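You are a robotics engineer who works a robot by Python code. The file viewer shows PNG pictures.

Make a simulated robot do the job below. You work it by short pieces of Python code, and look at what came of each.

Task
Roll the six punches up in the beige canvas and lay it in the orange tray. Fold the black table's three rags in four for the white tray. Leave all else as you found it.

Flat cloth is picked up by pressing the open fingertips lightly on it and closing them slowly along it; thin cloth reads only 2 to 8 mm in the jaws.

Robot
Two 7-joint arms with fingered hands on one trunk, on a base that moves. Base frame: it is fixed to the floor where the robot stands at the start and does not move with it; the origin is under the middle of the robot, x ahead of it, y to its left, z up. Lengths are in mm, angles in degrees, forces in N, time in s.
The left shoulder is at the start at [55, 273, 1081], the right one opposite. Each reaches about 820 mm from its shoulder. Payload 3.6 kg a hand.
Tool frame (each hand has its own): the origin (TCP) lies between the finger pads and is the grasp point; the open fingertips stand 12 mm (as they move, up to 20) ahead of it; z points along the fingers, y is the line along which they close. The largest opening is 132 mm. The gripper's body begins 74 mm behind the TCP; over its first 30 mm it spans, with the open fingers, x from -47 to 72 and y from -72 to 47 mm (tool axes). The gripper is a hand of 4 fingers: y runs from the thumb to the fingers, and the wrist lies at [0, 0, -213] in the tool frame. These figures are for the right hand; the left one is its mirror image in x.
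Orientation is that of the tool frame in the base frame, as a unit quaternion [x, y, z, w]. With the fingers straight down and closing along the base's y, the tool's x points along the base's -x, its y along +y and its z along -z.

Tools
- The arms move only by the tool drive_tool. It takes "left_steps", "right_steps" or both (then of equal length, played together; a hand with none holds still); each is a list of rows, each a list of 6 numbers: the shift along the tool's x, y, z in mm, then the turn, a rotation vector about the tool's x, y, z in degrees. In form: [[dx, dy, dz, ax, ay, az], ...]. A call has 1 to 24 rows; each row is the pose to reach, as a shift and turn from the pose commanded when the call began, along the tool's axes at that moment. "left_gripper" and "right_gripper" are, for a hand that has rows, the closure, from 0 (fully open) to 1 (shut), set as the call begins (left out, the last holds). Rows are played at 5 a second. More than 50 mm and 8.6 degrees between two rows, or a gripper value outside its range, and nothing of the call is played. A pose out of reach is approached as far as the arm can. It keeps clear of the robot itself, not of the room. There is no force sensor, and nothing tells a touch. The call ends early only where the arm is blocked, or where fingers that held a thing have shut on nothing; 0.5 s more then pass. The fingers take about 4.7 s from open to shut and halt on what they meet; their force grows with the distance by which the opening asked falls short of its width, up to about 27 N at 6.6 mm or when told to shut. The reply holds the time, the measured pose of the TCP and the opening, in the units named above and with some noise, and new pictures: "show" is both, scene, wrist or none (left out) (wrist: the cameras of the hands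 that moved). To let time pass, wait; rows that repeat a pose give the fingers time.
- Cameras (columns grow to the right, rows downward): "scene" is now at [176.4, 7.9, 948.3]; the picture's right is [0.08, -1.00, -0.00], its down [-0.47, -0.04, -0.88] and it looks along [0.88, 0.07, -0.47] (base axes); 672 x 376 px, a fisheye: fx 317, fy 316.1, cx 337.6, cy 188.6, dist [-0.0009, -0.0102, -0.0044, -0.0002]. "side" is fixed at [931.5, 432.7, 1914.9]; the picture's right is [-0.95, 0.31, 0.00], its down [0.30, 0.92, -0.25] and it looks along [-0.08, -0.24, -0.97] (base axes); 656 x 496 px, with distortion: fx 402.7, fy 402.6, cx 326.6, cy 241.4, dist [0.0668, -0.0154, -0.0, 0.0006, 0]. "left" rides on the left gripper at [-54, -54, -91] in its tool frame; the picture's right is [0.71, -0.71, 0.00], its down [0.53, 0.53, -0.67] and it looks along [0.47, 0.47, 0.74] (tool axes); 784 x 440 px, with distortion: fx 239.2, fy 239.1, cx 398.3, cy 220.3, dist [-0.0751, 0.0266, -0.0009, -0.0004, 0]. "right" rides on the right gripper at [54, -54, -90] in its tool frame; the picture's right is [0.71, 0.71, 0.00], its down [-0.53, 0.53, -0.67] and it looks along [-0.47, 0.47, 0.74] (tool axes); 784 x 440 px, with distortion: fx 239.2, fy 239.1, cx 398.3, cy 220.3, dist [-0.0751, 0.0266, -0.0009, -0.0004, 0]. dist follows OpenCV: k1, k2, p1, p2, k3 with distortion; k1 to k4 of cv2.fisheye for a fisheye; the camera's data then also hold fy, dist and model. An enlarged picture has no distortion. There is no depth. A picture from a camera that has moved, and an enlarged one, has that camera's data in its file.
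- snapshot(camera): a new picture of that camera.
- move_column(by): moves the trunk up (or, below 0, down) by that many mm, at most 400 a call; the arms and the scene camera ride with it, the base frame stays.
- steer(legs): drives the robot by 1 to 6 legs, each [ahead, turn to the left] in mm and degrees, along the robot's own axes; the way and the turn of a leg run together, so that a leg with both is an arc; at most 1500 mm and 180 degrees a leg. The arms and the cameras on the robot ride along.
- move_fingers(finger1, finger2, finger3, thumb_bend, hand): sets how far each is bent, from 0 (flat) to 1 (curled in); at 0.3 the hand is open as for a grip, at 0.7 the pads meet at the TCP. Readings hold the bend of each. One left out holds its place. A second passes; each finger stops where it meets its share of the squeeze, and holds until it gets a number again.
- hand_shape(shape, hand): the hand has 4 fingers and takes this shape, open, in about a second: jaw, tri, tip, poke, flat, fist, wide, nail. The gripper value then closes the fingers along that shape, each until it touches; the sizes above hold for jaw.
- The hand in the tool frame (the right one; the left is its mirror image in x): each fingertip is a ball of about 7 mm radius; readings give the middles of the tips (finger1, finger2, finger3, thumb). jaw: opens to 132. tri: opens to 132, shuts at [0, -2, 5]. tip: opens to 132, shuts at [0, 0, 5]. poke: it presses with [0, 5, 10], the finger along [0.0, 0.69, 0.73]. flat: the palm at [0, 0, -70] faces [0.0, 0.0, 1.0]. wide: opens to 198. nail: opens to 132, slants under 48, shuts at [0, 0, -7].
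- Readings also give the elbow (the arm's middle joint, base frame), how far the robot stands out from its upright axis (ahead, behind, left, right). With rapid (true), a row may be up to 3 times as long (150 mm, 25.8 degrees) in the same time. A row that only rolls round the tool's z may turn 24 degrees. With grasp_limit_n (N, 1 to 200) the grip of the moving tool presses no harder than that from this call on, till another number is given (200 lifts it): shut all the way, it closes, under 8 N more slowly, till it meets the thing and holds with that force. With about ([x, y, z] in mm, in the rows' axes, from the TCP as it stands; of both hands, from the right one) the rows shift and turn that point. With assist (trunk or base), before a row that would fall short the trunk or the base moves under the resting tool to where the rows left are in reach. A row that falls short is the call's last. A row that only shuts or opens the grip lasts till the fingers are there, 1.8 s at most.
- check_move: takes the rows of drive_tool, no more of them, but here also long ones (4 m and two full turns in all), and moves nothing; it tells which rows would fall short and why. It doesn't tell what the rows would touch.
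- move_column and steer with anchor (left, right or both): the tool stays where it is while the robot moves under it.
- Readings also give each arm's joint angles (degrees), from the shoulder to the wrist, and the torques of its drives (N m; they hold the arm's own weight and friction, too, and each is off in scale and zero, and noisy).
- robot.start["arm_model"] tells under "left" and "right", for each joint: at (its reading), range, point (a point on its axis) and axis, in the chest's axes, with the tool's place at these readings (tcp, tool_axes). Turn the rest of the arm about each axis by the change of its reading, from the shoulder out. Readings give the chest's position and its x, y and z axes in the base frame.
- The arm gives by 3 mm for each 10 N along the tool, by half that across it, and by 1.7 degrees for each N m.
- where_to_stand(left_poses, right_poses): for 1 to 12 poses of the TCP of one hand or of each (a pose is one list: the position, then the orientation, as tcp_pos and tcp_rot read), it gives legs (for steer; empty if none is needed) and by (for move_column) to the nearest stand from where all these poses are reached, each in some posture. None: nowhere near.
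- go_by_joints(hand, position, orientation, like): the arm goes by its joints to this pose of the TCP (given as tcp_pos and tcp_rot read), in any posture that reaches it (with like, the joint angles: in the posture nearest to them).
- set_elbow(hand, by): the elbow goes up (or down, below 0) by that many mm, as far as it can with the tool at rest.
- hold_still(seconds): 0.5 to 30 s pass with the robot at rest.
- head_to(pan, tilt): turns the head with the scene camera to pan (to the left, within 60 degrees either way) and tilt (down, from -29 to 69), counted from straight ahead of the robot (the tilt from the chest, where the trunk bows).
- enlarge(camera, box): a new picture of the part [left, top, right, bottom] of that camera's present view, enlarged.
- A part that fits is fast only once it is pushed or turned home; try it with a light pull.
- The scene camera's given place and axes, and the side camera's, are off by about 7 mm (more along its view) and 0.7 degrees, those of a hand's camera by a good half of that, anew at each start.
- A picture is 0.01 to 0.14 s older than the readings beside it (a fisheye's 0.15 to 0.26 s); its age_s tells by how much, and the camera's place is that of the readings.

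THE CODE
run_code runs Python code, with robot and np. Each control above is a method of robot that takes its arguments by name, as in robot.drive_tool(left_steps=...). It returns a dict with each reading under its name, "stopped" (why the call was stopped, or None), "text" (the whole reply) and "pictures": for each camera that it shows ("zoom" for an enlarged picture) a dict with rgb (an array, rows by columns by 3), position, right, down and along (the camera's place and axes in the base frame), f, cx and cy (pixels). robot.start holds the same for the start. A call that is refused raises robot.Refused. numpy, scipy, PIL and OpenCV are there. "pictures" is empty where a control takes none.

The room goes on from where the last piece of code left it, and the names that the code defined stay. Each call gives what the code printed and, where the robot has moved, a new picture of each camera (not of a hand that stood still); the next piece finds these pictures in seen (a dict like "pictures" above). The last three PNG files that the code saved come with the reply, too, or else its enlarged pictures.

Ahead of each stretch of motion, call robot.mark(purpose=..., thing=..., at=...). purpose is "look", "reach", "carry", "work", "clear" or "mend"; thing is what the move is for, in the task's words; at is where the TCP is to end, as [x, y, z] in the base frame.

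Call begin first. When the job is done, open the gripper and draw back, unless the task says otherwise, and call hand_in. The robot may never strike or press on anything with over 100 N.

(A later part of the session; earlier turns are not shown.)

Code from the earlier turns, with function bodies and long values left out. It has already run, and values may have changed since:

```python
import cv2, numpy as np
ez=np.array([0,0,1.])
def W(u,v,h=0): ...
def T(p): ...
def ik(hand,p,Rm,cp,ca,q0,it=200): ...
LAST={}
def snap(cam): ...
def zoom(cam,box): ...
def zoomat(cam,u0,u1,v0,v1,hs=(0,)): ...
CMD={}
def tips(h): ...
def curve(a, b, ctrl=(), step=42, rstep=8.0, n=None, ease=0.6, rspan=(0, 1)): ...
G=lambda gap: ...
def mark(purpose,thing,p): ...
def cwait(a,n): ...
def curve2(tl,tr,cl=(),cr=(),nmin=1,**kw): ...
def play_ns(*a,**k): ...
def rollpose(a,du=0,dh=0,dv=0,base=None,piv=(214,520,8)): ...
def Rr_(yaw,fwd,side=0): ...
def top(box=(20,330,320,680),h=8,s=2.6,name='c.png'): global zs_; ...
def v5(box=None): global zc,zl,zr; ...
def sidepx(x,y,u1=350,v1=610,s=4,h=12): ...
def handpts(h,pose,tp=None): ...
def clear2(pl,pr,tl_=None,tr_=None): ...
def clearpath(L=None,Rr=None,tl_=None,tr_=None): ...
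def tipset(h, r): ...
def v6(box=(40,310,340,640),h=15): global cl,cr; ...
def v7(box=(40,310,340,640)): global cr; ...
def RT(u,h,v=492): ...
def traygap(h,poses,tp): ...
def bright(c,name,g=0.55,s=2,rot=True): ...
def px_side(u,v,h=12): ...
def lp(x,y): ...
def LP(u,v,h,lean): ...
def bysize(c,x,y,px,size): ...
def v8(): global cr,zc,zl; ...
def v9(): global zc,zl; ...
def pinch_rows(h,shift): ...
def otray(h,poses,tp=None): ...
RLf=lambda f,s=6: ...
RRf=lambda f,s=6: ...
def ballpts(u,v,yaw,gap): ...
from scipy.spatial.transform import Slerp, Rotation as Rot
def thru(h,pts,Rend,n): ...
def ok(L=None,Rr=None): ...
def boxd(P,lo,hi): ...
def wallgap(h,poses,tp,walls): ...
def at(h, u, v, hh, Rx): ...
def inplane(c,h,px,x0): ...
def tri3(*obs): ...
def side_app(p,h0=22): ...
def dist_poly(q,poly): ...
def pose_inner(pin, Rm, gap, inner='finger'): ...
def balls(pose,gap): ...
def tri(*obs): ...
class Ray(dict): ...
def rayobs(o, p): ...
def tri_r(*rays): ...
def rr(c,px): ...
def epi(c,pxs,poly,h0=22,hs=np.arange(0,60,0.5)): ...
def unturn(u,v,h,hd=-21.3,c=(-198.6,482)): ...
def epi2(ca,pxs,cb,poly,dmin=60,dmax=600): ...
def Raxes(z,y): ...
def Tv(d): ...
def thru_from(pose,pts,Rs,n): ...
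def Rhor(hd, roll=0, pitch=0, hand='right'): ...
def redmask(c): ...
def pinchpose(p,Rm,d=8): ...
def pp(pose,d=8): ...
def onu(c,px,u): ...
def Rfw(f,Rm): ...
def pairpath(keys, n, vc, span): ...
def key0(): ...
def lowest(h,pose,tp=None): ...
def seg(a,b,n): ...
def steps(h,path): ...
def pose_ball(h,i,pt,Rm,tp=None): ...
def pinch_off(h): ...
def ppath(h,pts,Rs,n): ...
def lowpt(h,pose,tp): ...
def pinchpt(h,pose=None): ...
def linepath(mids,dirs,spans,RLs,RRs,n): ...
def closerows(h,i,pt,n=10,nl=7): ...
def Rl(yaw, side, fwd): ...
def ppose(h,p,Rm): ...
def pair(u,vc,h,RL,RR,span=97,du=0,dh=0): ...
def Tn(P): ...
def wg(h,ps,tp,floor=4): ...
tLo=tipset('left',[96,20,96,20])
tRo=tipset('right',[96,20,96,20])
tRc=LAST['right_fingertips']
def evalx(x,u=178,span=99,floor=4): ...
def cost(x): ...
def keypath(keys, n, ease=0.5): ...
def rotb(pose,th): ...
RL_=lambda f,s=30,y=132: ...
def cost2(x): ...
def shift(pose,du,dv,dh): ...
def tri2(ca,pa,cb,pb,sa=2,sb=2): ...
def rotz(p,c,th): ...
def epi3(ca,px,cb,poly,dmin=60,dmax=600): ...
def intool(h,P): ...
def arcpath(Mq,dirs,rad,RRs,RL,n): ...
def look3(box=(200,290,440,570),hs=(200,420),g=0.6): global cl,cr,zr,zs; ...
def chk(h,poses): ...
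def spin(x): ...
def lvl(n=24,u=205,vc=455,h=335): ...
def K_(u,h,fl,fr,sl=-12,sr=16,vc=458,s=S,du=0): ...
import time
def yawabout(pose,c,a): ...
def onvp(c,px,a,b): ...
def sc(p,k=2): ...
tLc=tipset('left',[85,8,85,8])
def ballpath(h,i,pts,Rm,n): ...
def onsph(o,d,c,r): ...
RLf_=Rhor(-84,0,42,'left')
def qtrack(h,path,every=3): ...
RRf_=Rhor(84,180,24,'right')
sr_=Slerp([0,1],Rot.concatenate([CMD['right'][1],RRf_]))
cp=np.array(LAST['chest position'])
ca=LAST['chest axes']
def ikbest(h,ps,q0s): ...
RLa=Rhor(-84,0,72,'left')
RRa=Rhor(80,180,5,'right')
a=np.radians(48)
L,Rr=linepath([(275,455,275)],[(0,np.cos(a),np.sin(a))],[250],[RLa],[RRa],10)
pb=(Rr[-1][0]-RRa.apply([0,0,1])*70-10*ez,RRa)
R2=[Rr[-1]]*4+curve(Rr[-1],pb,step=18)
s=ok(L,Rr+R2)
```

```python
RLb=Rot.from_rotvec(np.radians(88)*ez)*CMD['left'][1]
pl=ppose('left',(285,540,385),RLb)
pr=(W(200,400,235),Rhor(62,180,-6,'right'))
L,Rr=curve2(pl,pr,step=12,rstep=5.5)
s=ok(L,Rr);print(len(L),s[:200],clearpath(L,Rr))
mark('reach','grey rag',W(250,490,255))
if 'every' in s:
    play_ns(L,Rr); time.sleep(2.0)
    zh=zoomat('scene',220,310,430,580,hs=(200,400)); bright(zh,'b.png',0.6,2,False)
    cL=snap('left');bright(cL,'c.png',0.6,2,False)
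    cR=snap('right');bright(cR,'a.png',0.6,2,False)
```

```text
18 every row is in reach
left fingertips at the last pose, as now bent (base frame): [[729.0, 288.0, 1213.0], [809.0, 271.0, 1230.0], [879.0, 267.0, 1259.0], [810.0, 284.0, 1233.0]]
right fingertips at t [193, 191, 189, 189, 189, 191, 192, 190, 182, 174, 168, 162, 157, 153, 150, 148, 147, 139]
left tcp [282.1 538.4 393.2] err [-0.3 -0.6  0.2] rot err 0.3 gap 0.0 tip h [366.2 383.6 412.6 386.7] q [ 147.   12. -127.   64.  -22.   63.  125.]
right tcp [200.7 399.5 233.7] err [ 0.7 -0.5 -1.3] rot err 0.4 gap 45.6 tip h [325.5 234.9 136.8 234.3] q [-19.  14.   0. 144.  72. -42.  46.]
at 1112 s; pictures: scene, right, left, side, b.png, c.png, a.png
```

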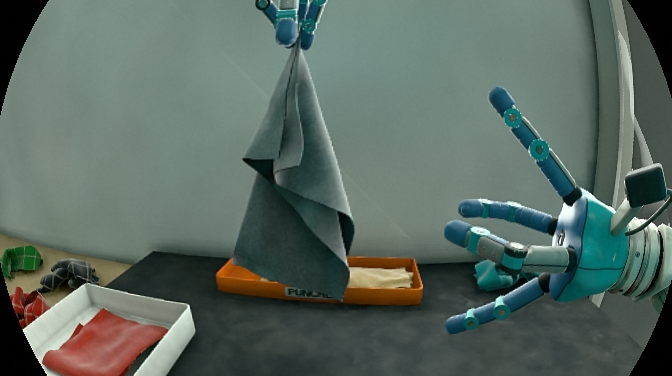

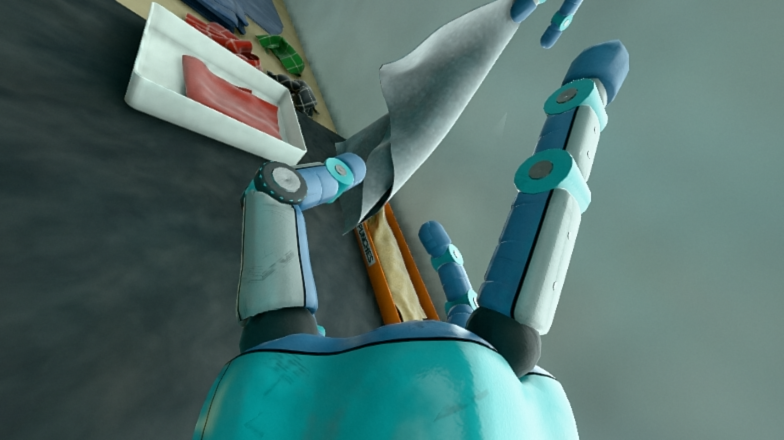

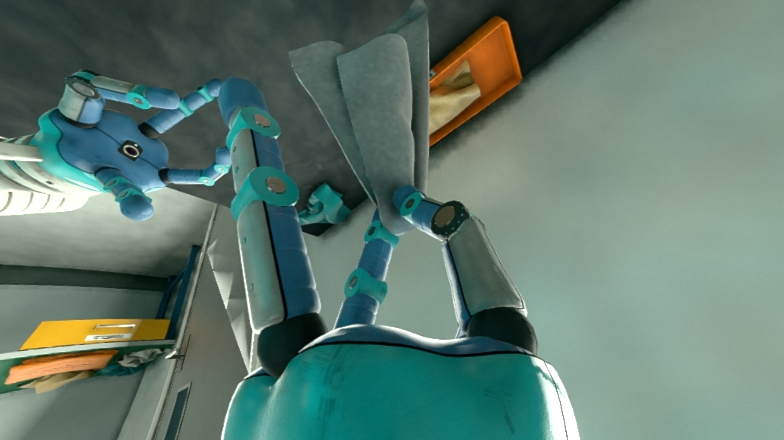

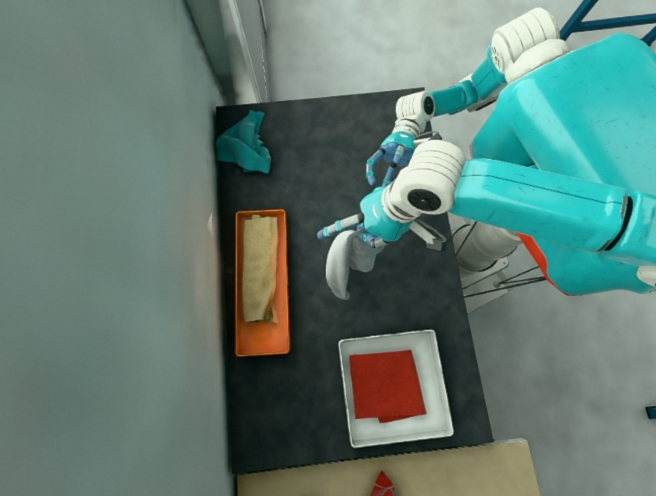

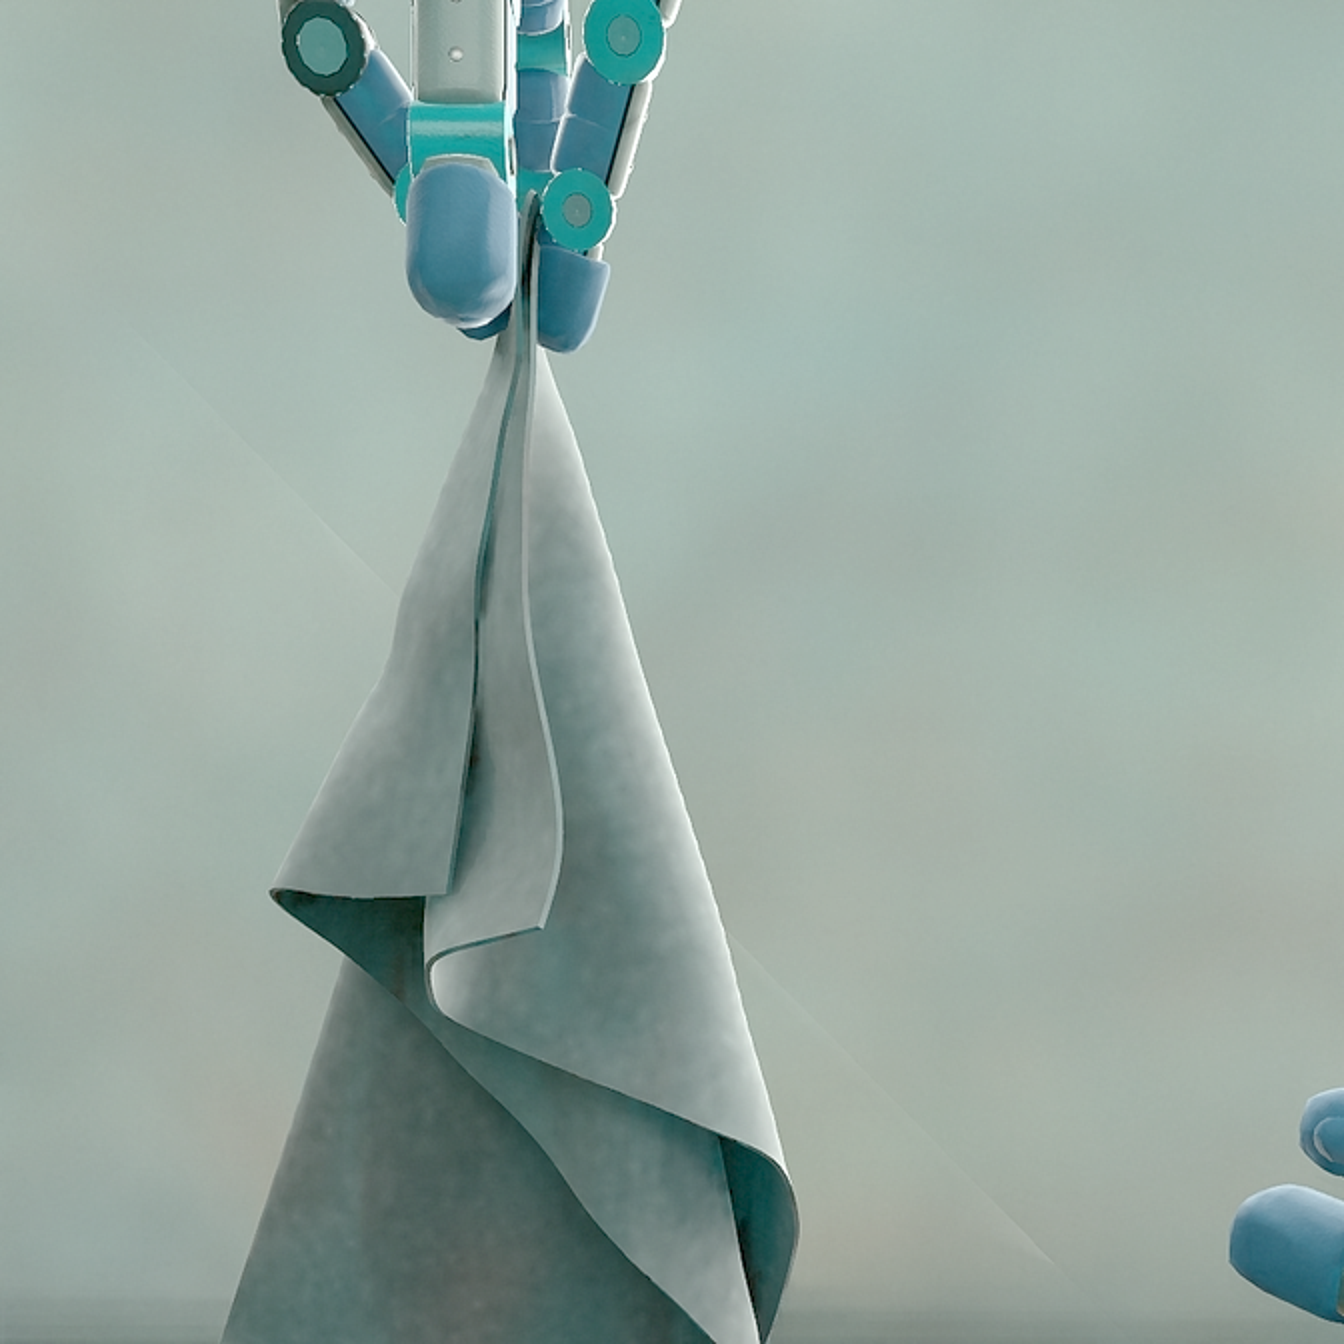

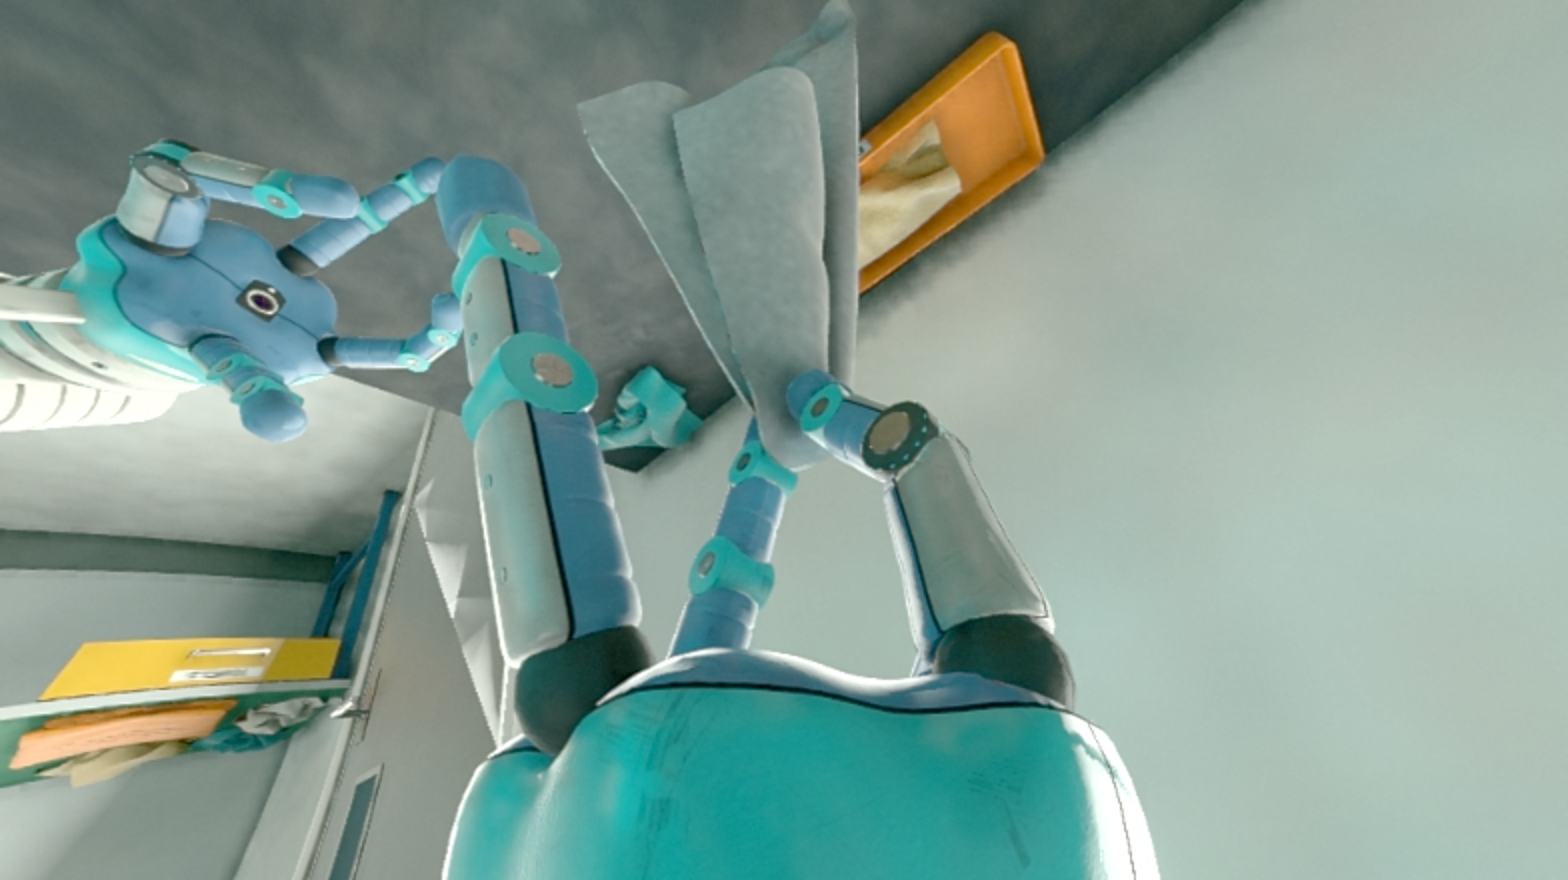

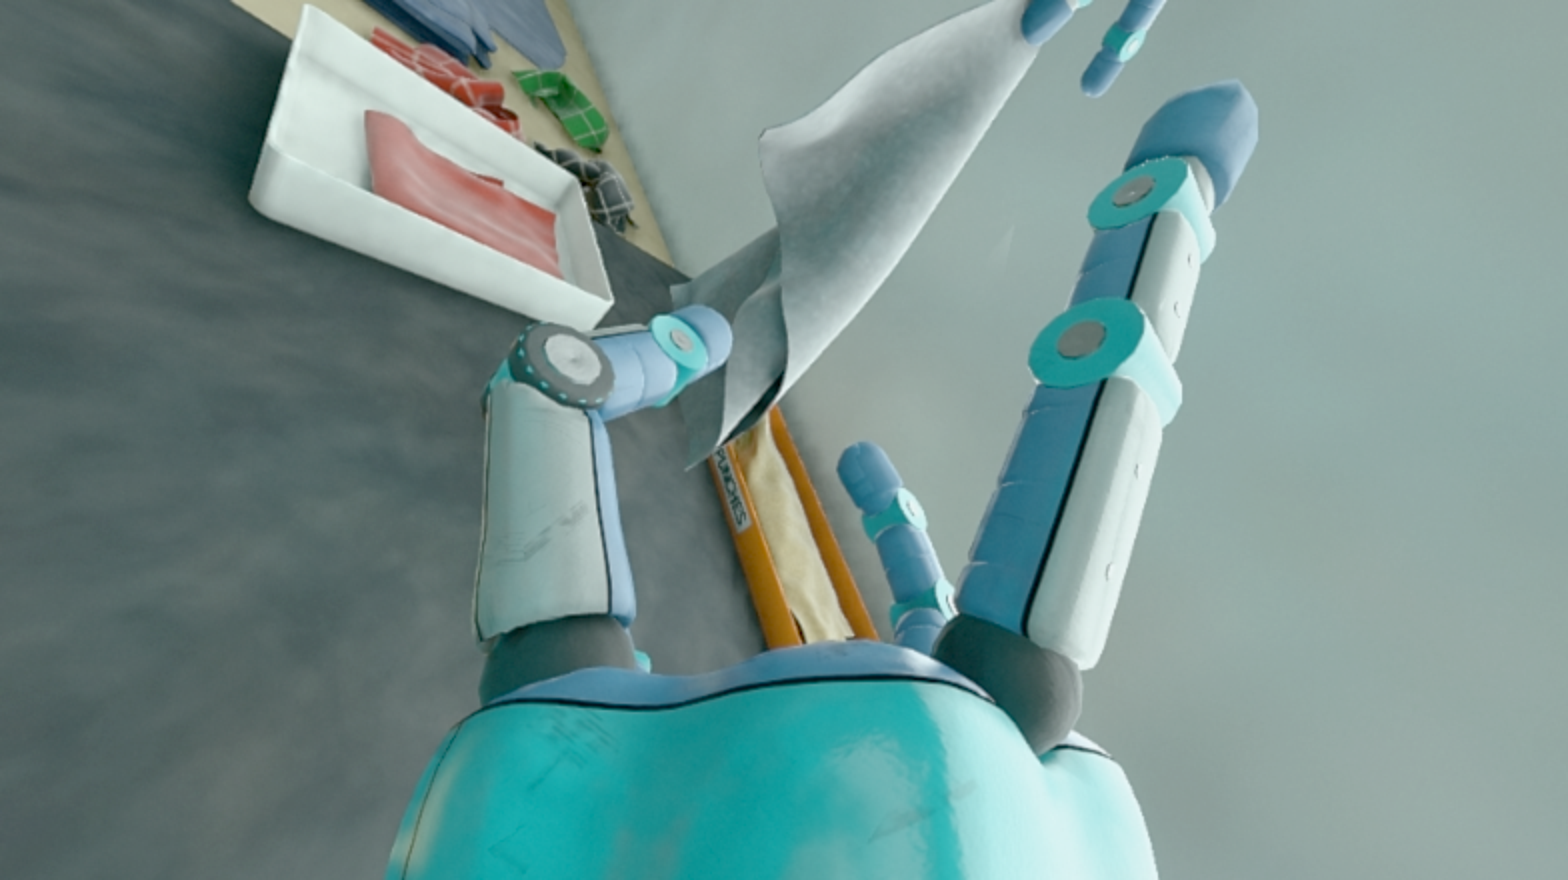

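```python
print('elbow',T(LAST['right_elbow']) if 'right_elbow' in LAST else [k for k in LAST if 'elbow' in k])
print('outer',tri2(zh,(446,893),cL,(673,113)))
print('inner',tri2(zh,(541,927),cL,(579,103)),tri2(zh,(541,927),cR,(762,133)))
print('outer long'); epi2(zh,sc([(400,896),(340,894),(290,890)]),cL,sc([(673,113),(710,98),(750,75),(780,67),(805,72),(818,100)]),200,600)
print('inner long'); epi2(zh,sc([(500,937),(460,948),(432,965)]),cL,sc([(579,103),(620,88),(650,81),(680,87),(695,100)]),200,600)
print('outer hem'); epi2(zh,sc([(458,840),(470,760),(478,640)]),cL,sc([(673,113),(680,160),(700,240),(730,350)]),200,600)
print('inner hem'); epi2(zh,sc([(556,880),(560,820),(545,720),(528,620)]),cL,sc([(579,103),(583,130),(600,165),(635,210),(680,295),(730,375)]),200,600)
print(pinchpt('left'))
```

```text
elbow [-126.9   96.9   78. ]
outer (array([245.8, 546.7, 272.2]), [1.8, 1.8])
inner (array([222.6, 525.9, 269.1]), [1.4, 1.4]) (array([219.1, 526.6, 269.5]), [0.4, 0.4])
outer long
(200.0, 448.0) 0.3 [253.4 559.1 270.1]
(170.0, 447.0) 0.3 [258.  572.  269.9]
(145.0, 445.0) 0.1 [268.9 585.5 269.4]
inner long
(250.0, 468.5) 0.0 [229.8 535.6 265.8]
(230.0, 474.0) 0.1 [236.4 544.1 262.8]
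(216.0, 482.5) 2.4 [246.3 551.7 258.1]
outer hem
(229.0, 420.0) 0.0 [245.3 545.8 281.3]
(235.0, 380.0) 0.2 [247.5 543.6 295.6]
(239.0, 320.0) 0.1 [250.5 542.1 316.9]
inner hem
(278.0, 440.0) 0.1 [223.9 524.7 276.4]
(280.0, 410.0) 0.0 [225.8 524.1 286.2]
(272.5, 360.0) 0.1 [228.9 526.7 302.6]
(264.0, 310.0) 0.1 [233.3 529.9 319.1]
[285. 540. 385.]
at 1112 s; pictures: none, as the robot has not moved
```

```python
Rc=CMD['left'][1]; print(Tv(Rc.apply([0,0,1])),Tv(Rc.apply([0,1,0])),Tv(Rc.apply([1,0,0])))
cp=np.array(LAST['chest position']);ca=LAST['chest axes'];q0=np.array(LAST['left_joint angles'])
for a,b,yw in [(25,0,0),(0,22,0),(25,22,0),(25,22,20),(0,22,20),(35,25,10)]:
    Rn=Rot.from_rotvec(np.radians(yw)*ez)*Rc*Rot.from_rotvec([0,np.radians(a),0])*Rot.from_rotvec([-np.radians(b),0,0])
    ps=ppose('left',(310,560,385),Rn); q,e=ik('left',ps[0],Rn,cp,ca,q0)
    print(a,b,yw,'z',Tv(Rn.apply([0,0,1])),q.round(0),round(e,1))
```

```text
[ 0.3  0.  -0.9] [ 0.1 -1.   0. ] [0.9 0.1 0.3]
25 0 0 z [ 0.7  0.1 -0.7] [ 160.   11. -139.   88.  -32.   25.  141.] 0.1
0 22 0 z [ 0.3 -0.3 -0.9] [ 136.   25. -119.   68.  -18.   53.  112.] 0.1
25 22 0 z [ 0.7 -0.3 -0.7] [ 147.   29. -129.   95.  -31.   12.  122.] 0.0
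25 22 20 z [ 0.7 -0.1 -0.7] [ 161.   14. -141.   95.  -26.   11.  148.] 0.3
0 22 20 z [ 0.4 -0.2 -0.9] [ 144.   22. -127.   73.  -17.   45.  135.] 0.1
35 25 10 z [ 0.8 -0.2 -0.6] [ 160.   15. -145.  104.  -29.   -9.  138.] 0.0
at 1112 s; pictures: none, as the robot has not moved
```

```python
Rn=Rot.from_rotvec(np.radians(12)*ez)*Rc*Rot.from_rotvec([0,np.radians(10),0])*Rot.from_rotvec([-np.radians(24),0,0])
pl=ppose('left',(315,555,385),Rn)
pr=(W(222,435,250),Rhor(62,180,-4,'right'))
L,Rr=curve2(pl,pr,step=6,rstep=3)
s=ok(L,Rr);print(len(L),s[:30],clearpath(L,Rr))
if 'every' in s:
    play_ns(L,Rr); time.sleep(2.0)
    zh=zoomat('scene',250,340,470,610,hs=(210,400)); bright(zh,'b.png',0.6,2,False)
    cL=snap('left');bright(cL,'c.png',0.6,2,False)
    cR=snap('right');bright(cR,'a.png',0.6,2,False)
```

```text
9 every row is in reach
left fin [135, 131, 126, 122, 117, 112, 108, 104, 101]
left tcp [311.  556.9 391.6] err [ 0.3  0.3 -0.5] rot err 0.2 gap 0.0 tip h [351.4 385.5 424.  383.9] q [ 145.   25. -126.   82.  -22.   32.  128.]
right tcp [222.5 434.3 250.4] err [ 0.5 -0.7  0.4] rot err 0.1 gap 45.6 tip h [342.7 251.3 153.6 251. ] q [ -9.   8.  -2. 143.  58. -49.  57.]
at 1118 s; pictures: scene, right, left, side, b.png, c.png, a.png
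```

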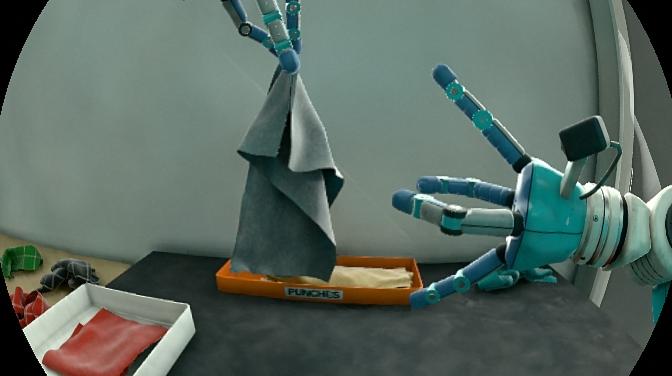

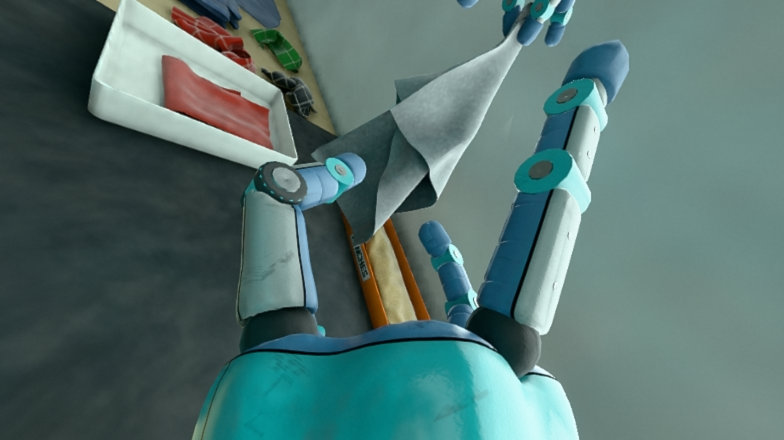

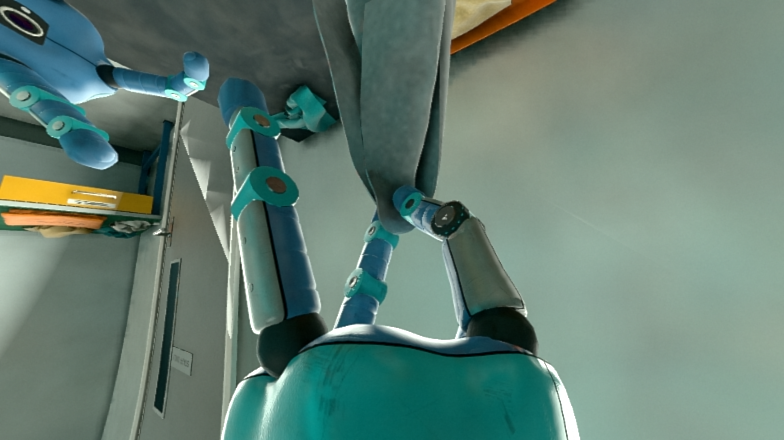

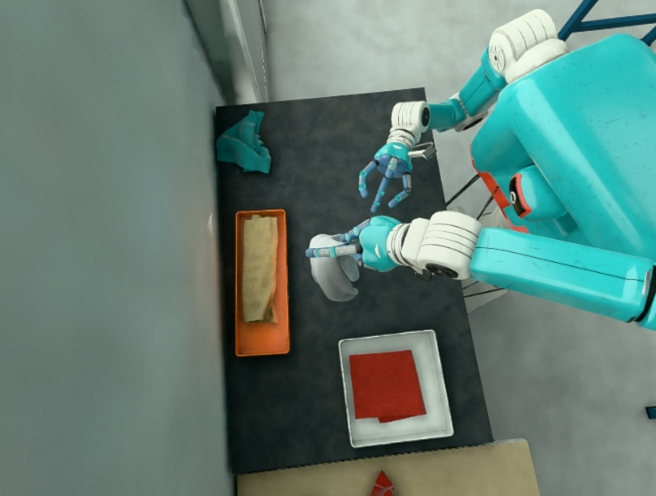

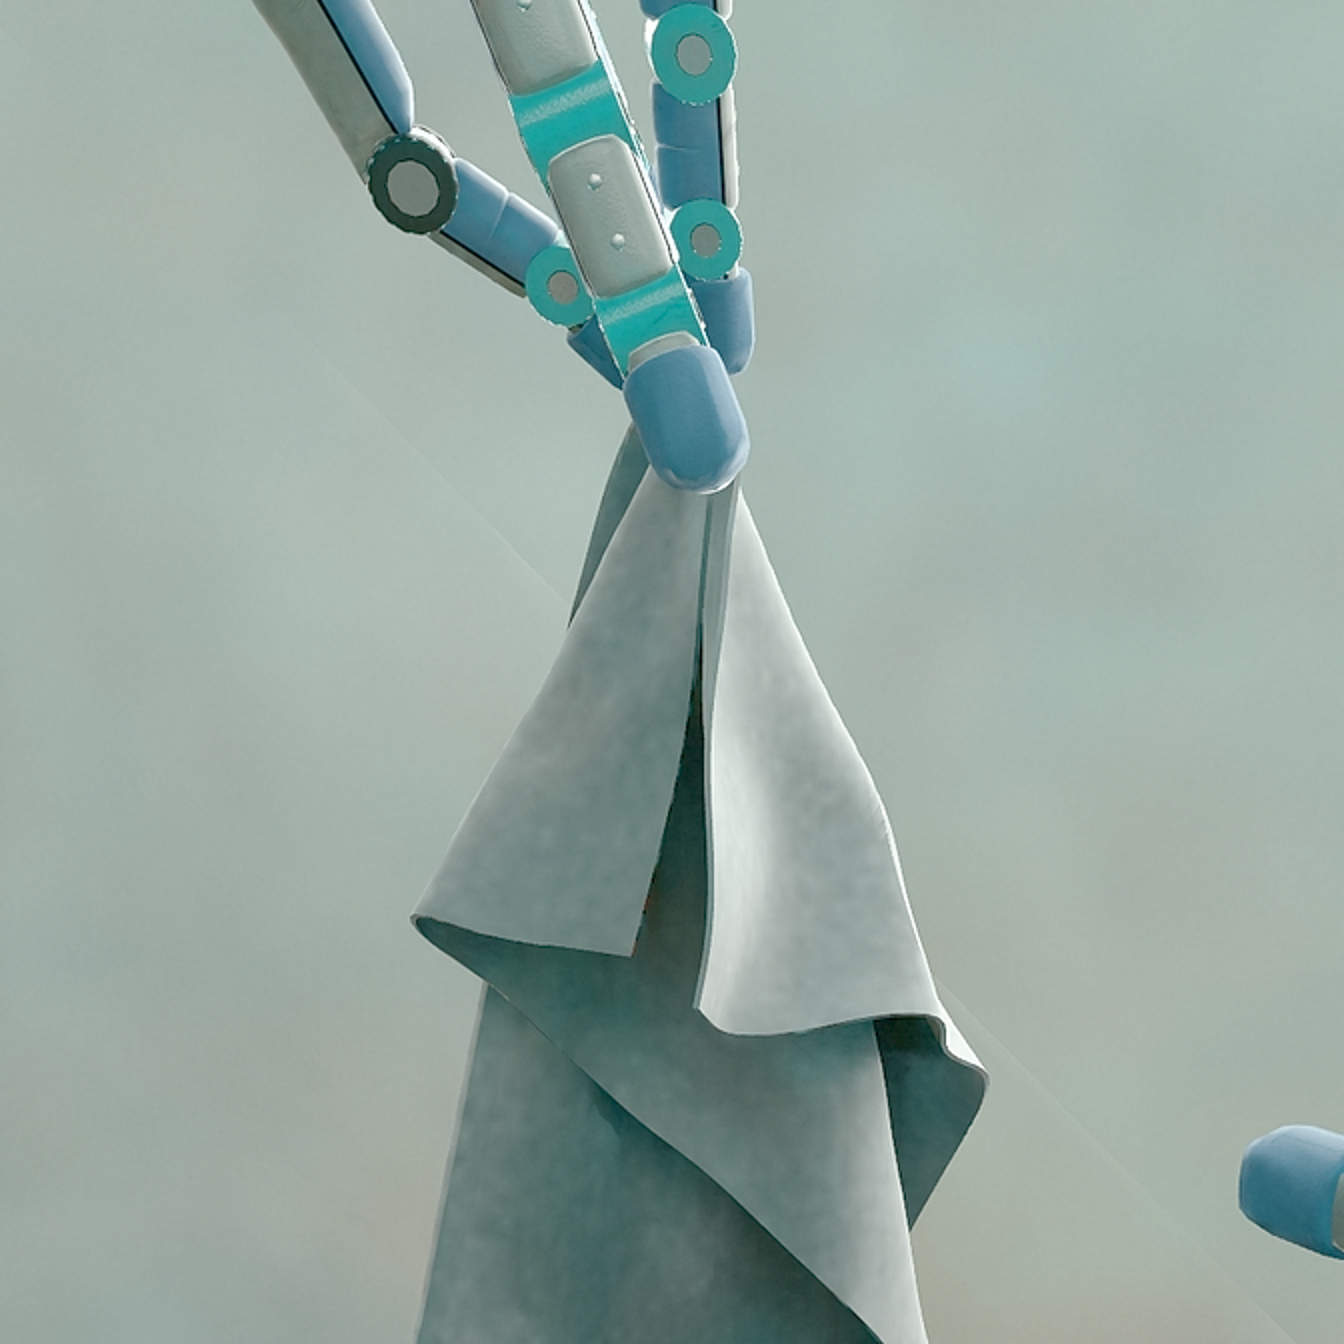

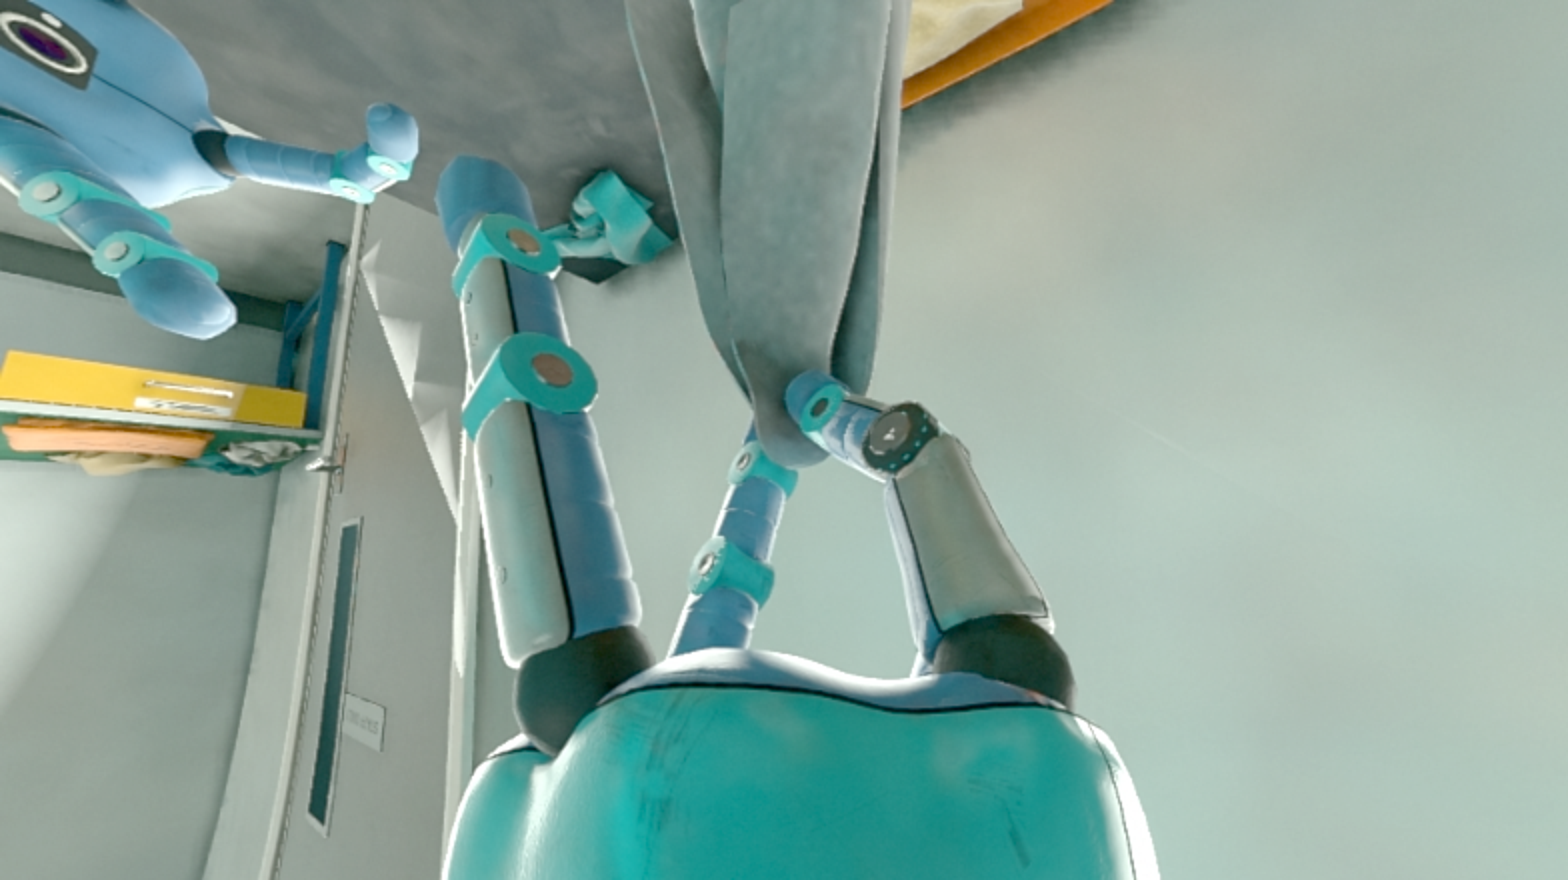

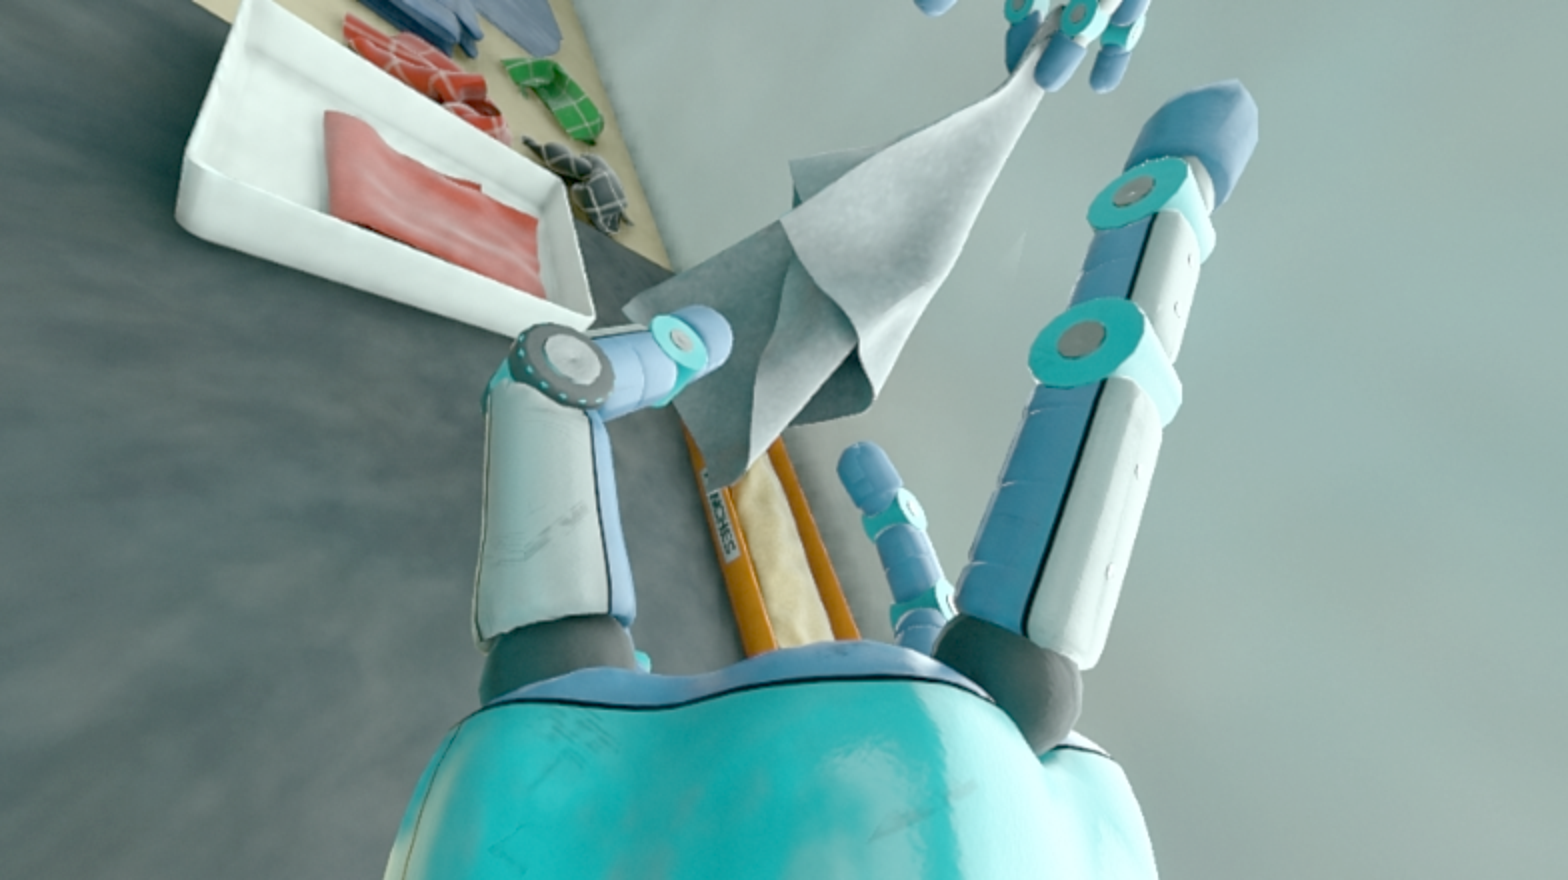

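```python
zr=zoom('right',[360,50,480,220]); bright(zr,'a.png',0.6,2,False)
print('outer',tri2(zh,(632,956),cR,(789,161)))
print('inner',tri2(zh,(696,1007),cR,(779,220)))
print('outer long'); epi2(zh,sc([(590,951),(540,942),(490,930),(440,916)]),cR,sc([(789,161),(792,180),(793,207)]),200,600)
print('inner long'); epi2(zh,sc([(712,1026),(745,1035),(800,1030),(860,1019),(925,1014)]),cR,sc([(779,220),(795,255),(820,287),(848,315),(858,345),(865,380)]),200,600)
print('inner hem'); epi2(zh,sc([(706,950),(710,870),(706,780),(710,680)]),cR,sc([(779,220),(830,185),(880,152),(930,126),(990,98)]),200,600)
print(pinchpt('left'),T(tips('left')).round(0),T(np.array(zh['position'])),T(np.array(cR['position'])))
```

```text
outer (array([252.3, 551.8, 277.2]), [5.8, 5.8])
inner (array([262.2, 543.5, 262.9]), [1.4, 1.4])
outer long
(295.0, 475.5) 0.0 [280.2 566.3 269.2]
(270.0, 471.0) 0.1 [285.1 576.9 270.3]
(245.0, 465.0) 0.1 [289.3 587.6 272.1]
(220.0, 458.0) 0.0 [292.3 598.1 274.4]
inner long
(356.0, 513.0) 0.0 [306.1 549.1 251.6]
(372.5, 517.5) 0.0 [364.4 552.5 240.7]
(400.0, 515.0) 0.0 [346.5 537.  244.7]
(430.0, 509.5) 0.0 [323.3 521.1 250.7]
(462.5, 507.0) 0.0 [307.3 506.4 254.2]
inner hem
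(353.0, 475.0) 0.0 [262.4 541.4 271.4]
(355.0, 435.0) 0.1 [266.1 541.  284.8]
(353.0, 390.0) 0.2 [271.9 542.4 300. ]
(355.0, 340.0) 0.1 [277.6 542.3 317.1]
[315.1 554.4 385.2] [[241. 537. 351.]
 [316. 549. 386.]
 [378. 574. 424.]
 [314. 561. 384.]] [-17.4 486.9 300.6] [126.7 375.  300. ]
at 1118 s; pictures: a.png
```

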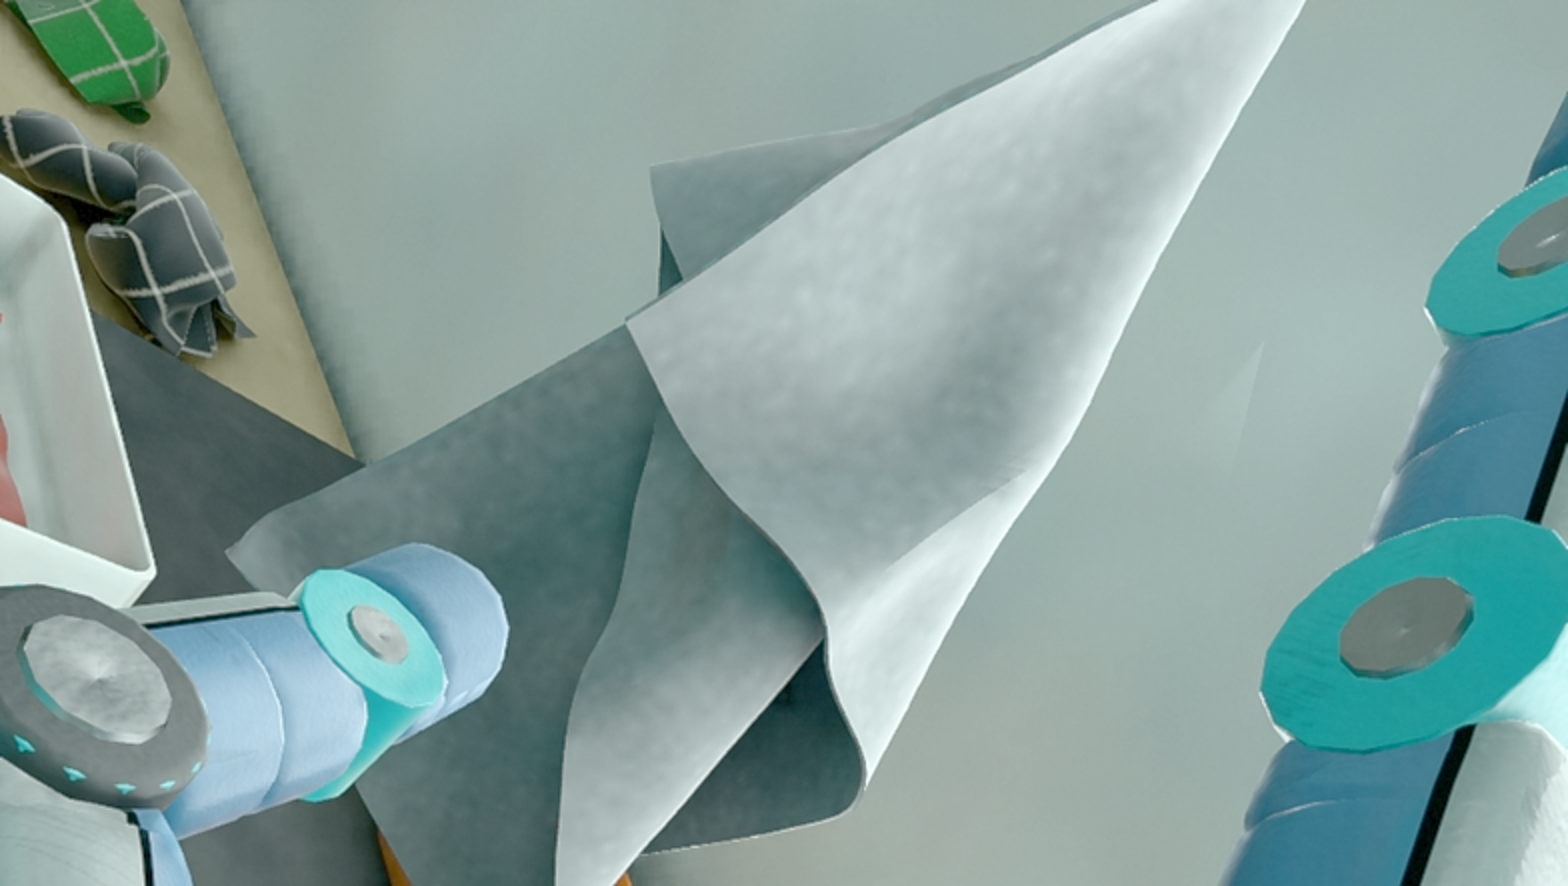

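```python
print('outer',tri2(zh,(632,956),cL,(731,8)))
zl=zoom('left',[290,0,470,120]); bright(zl,'c.png',0.6,2,False)
zs=zoomat('side',230,340,490,620,hs=(240,290)); bright(zs,'a.png',0.7,2,False)
```

```text
outer (array([291.7, 559.2, 268.3]), [2.4, 2.4])
at 1118 s; pictures: c.png, a.png
```

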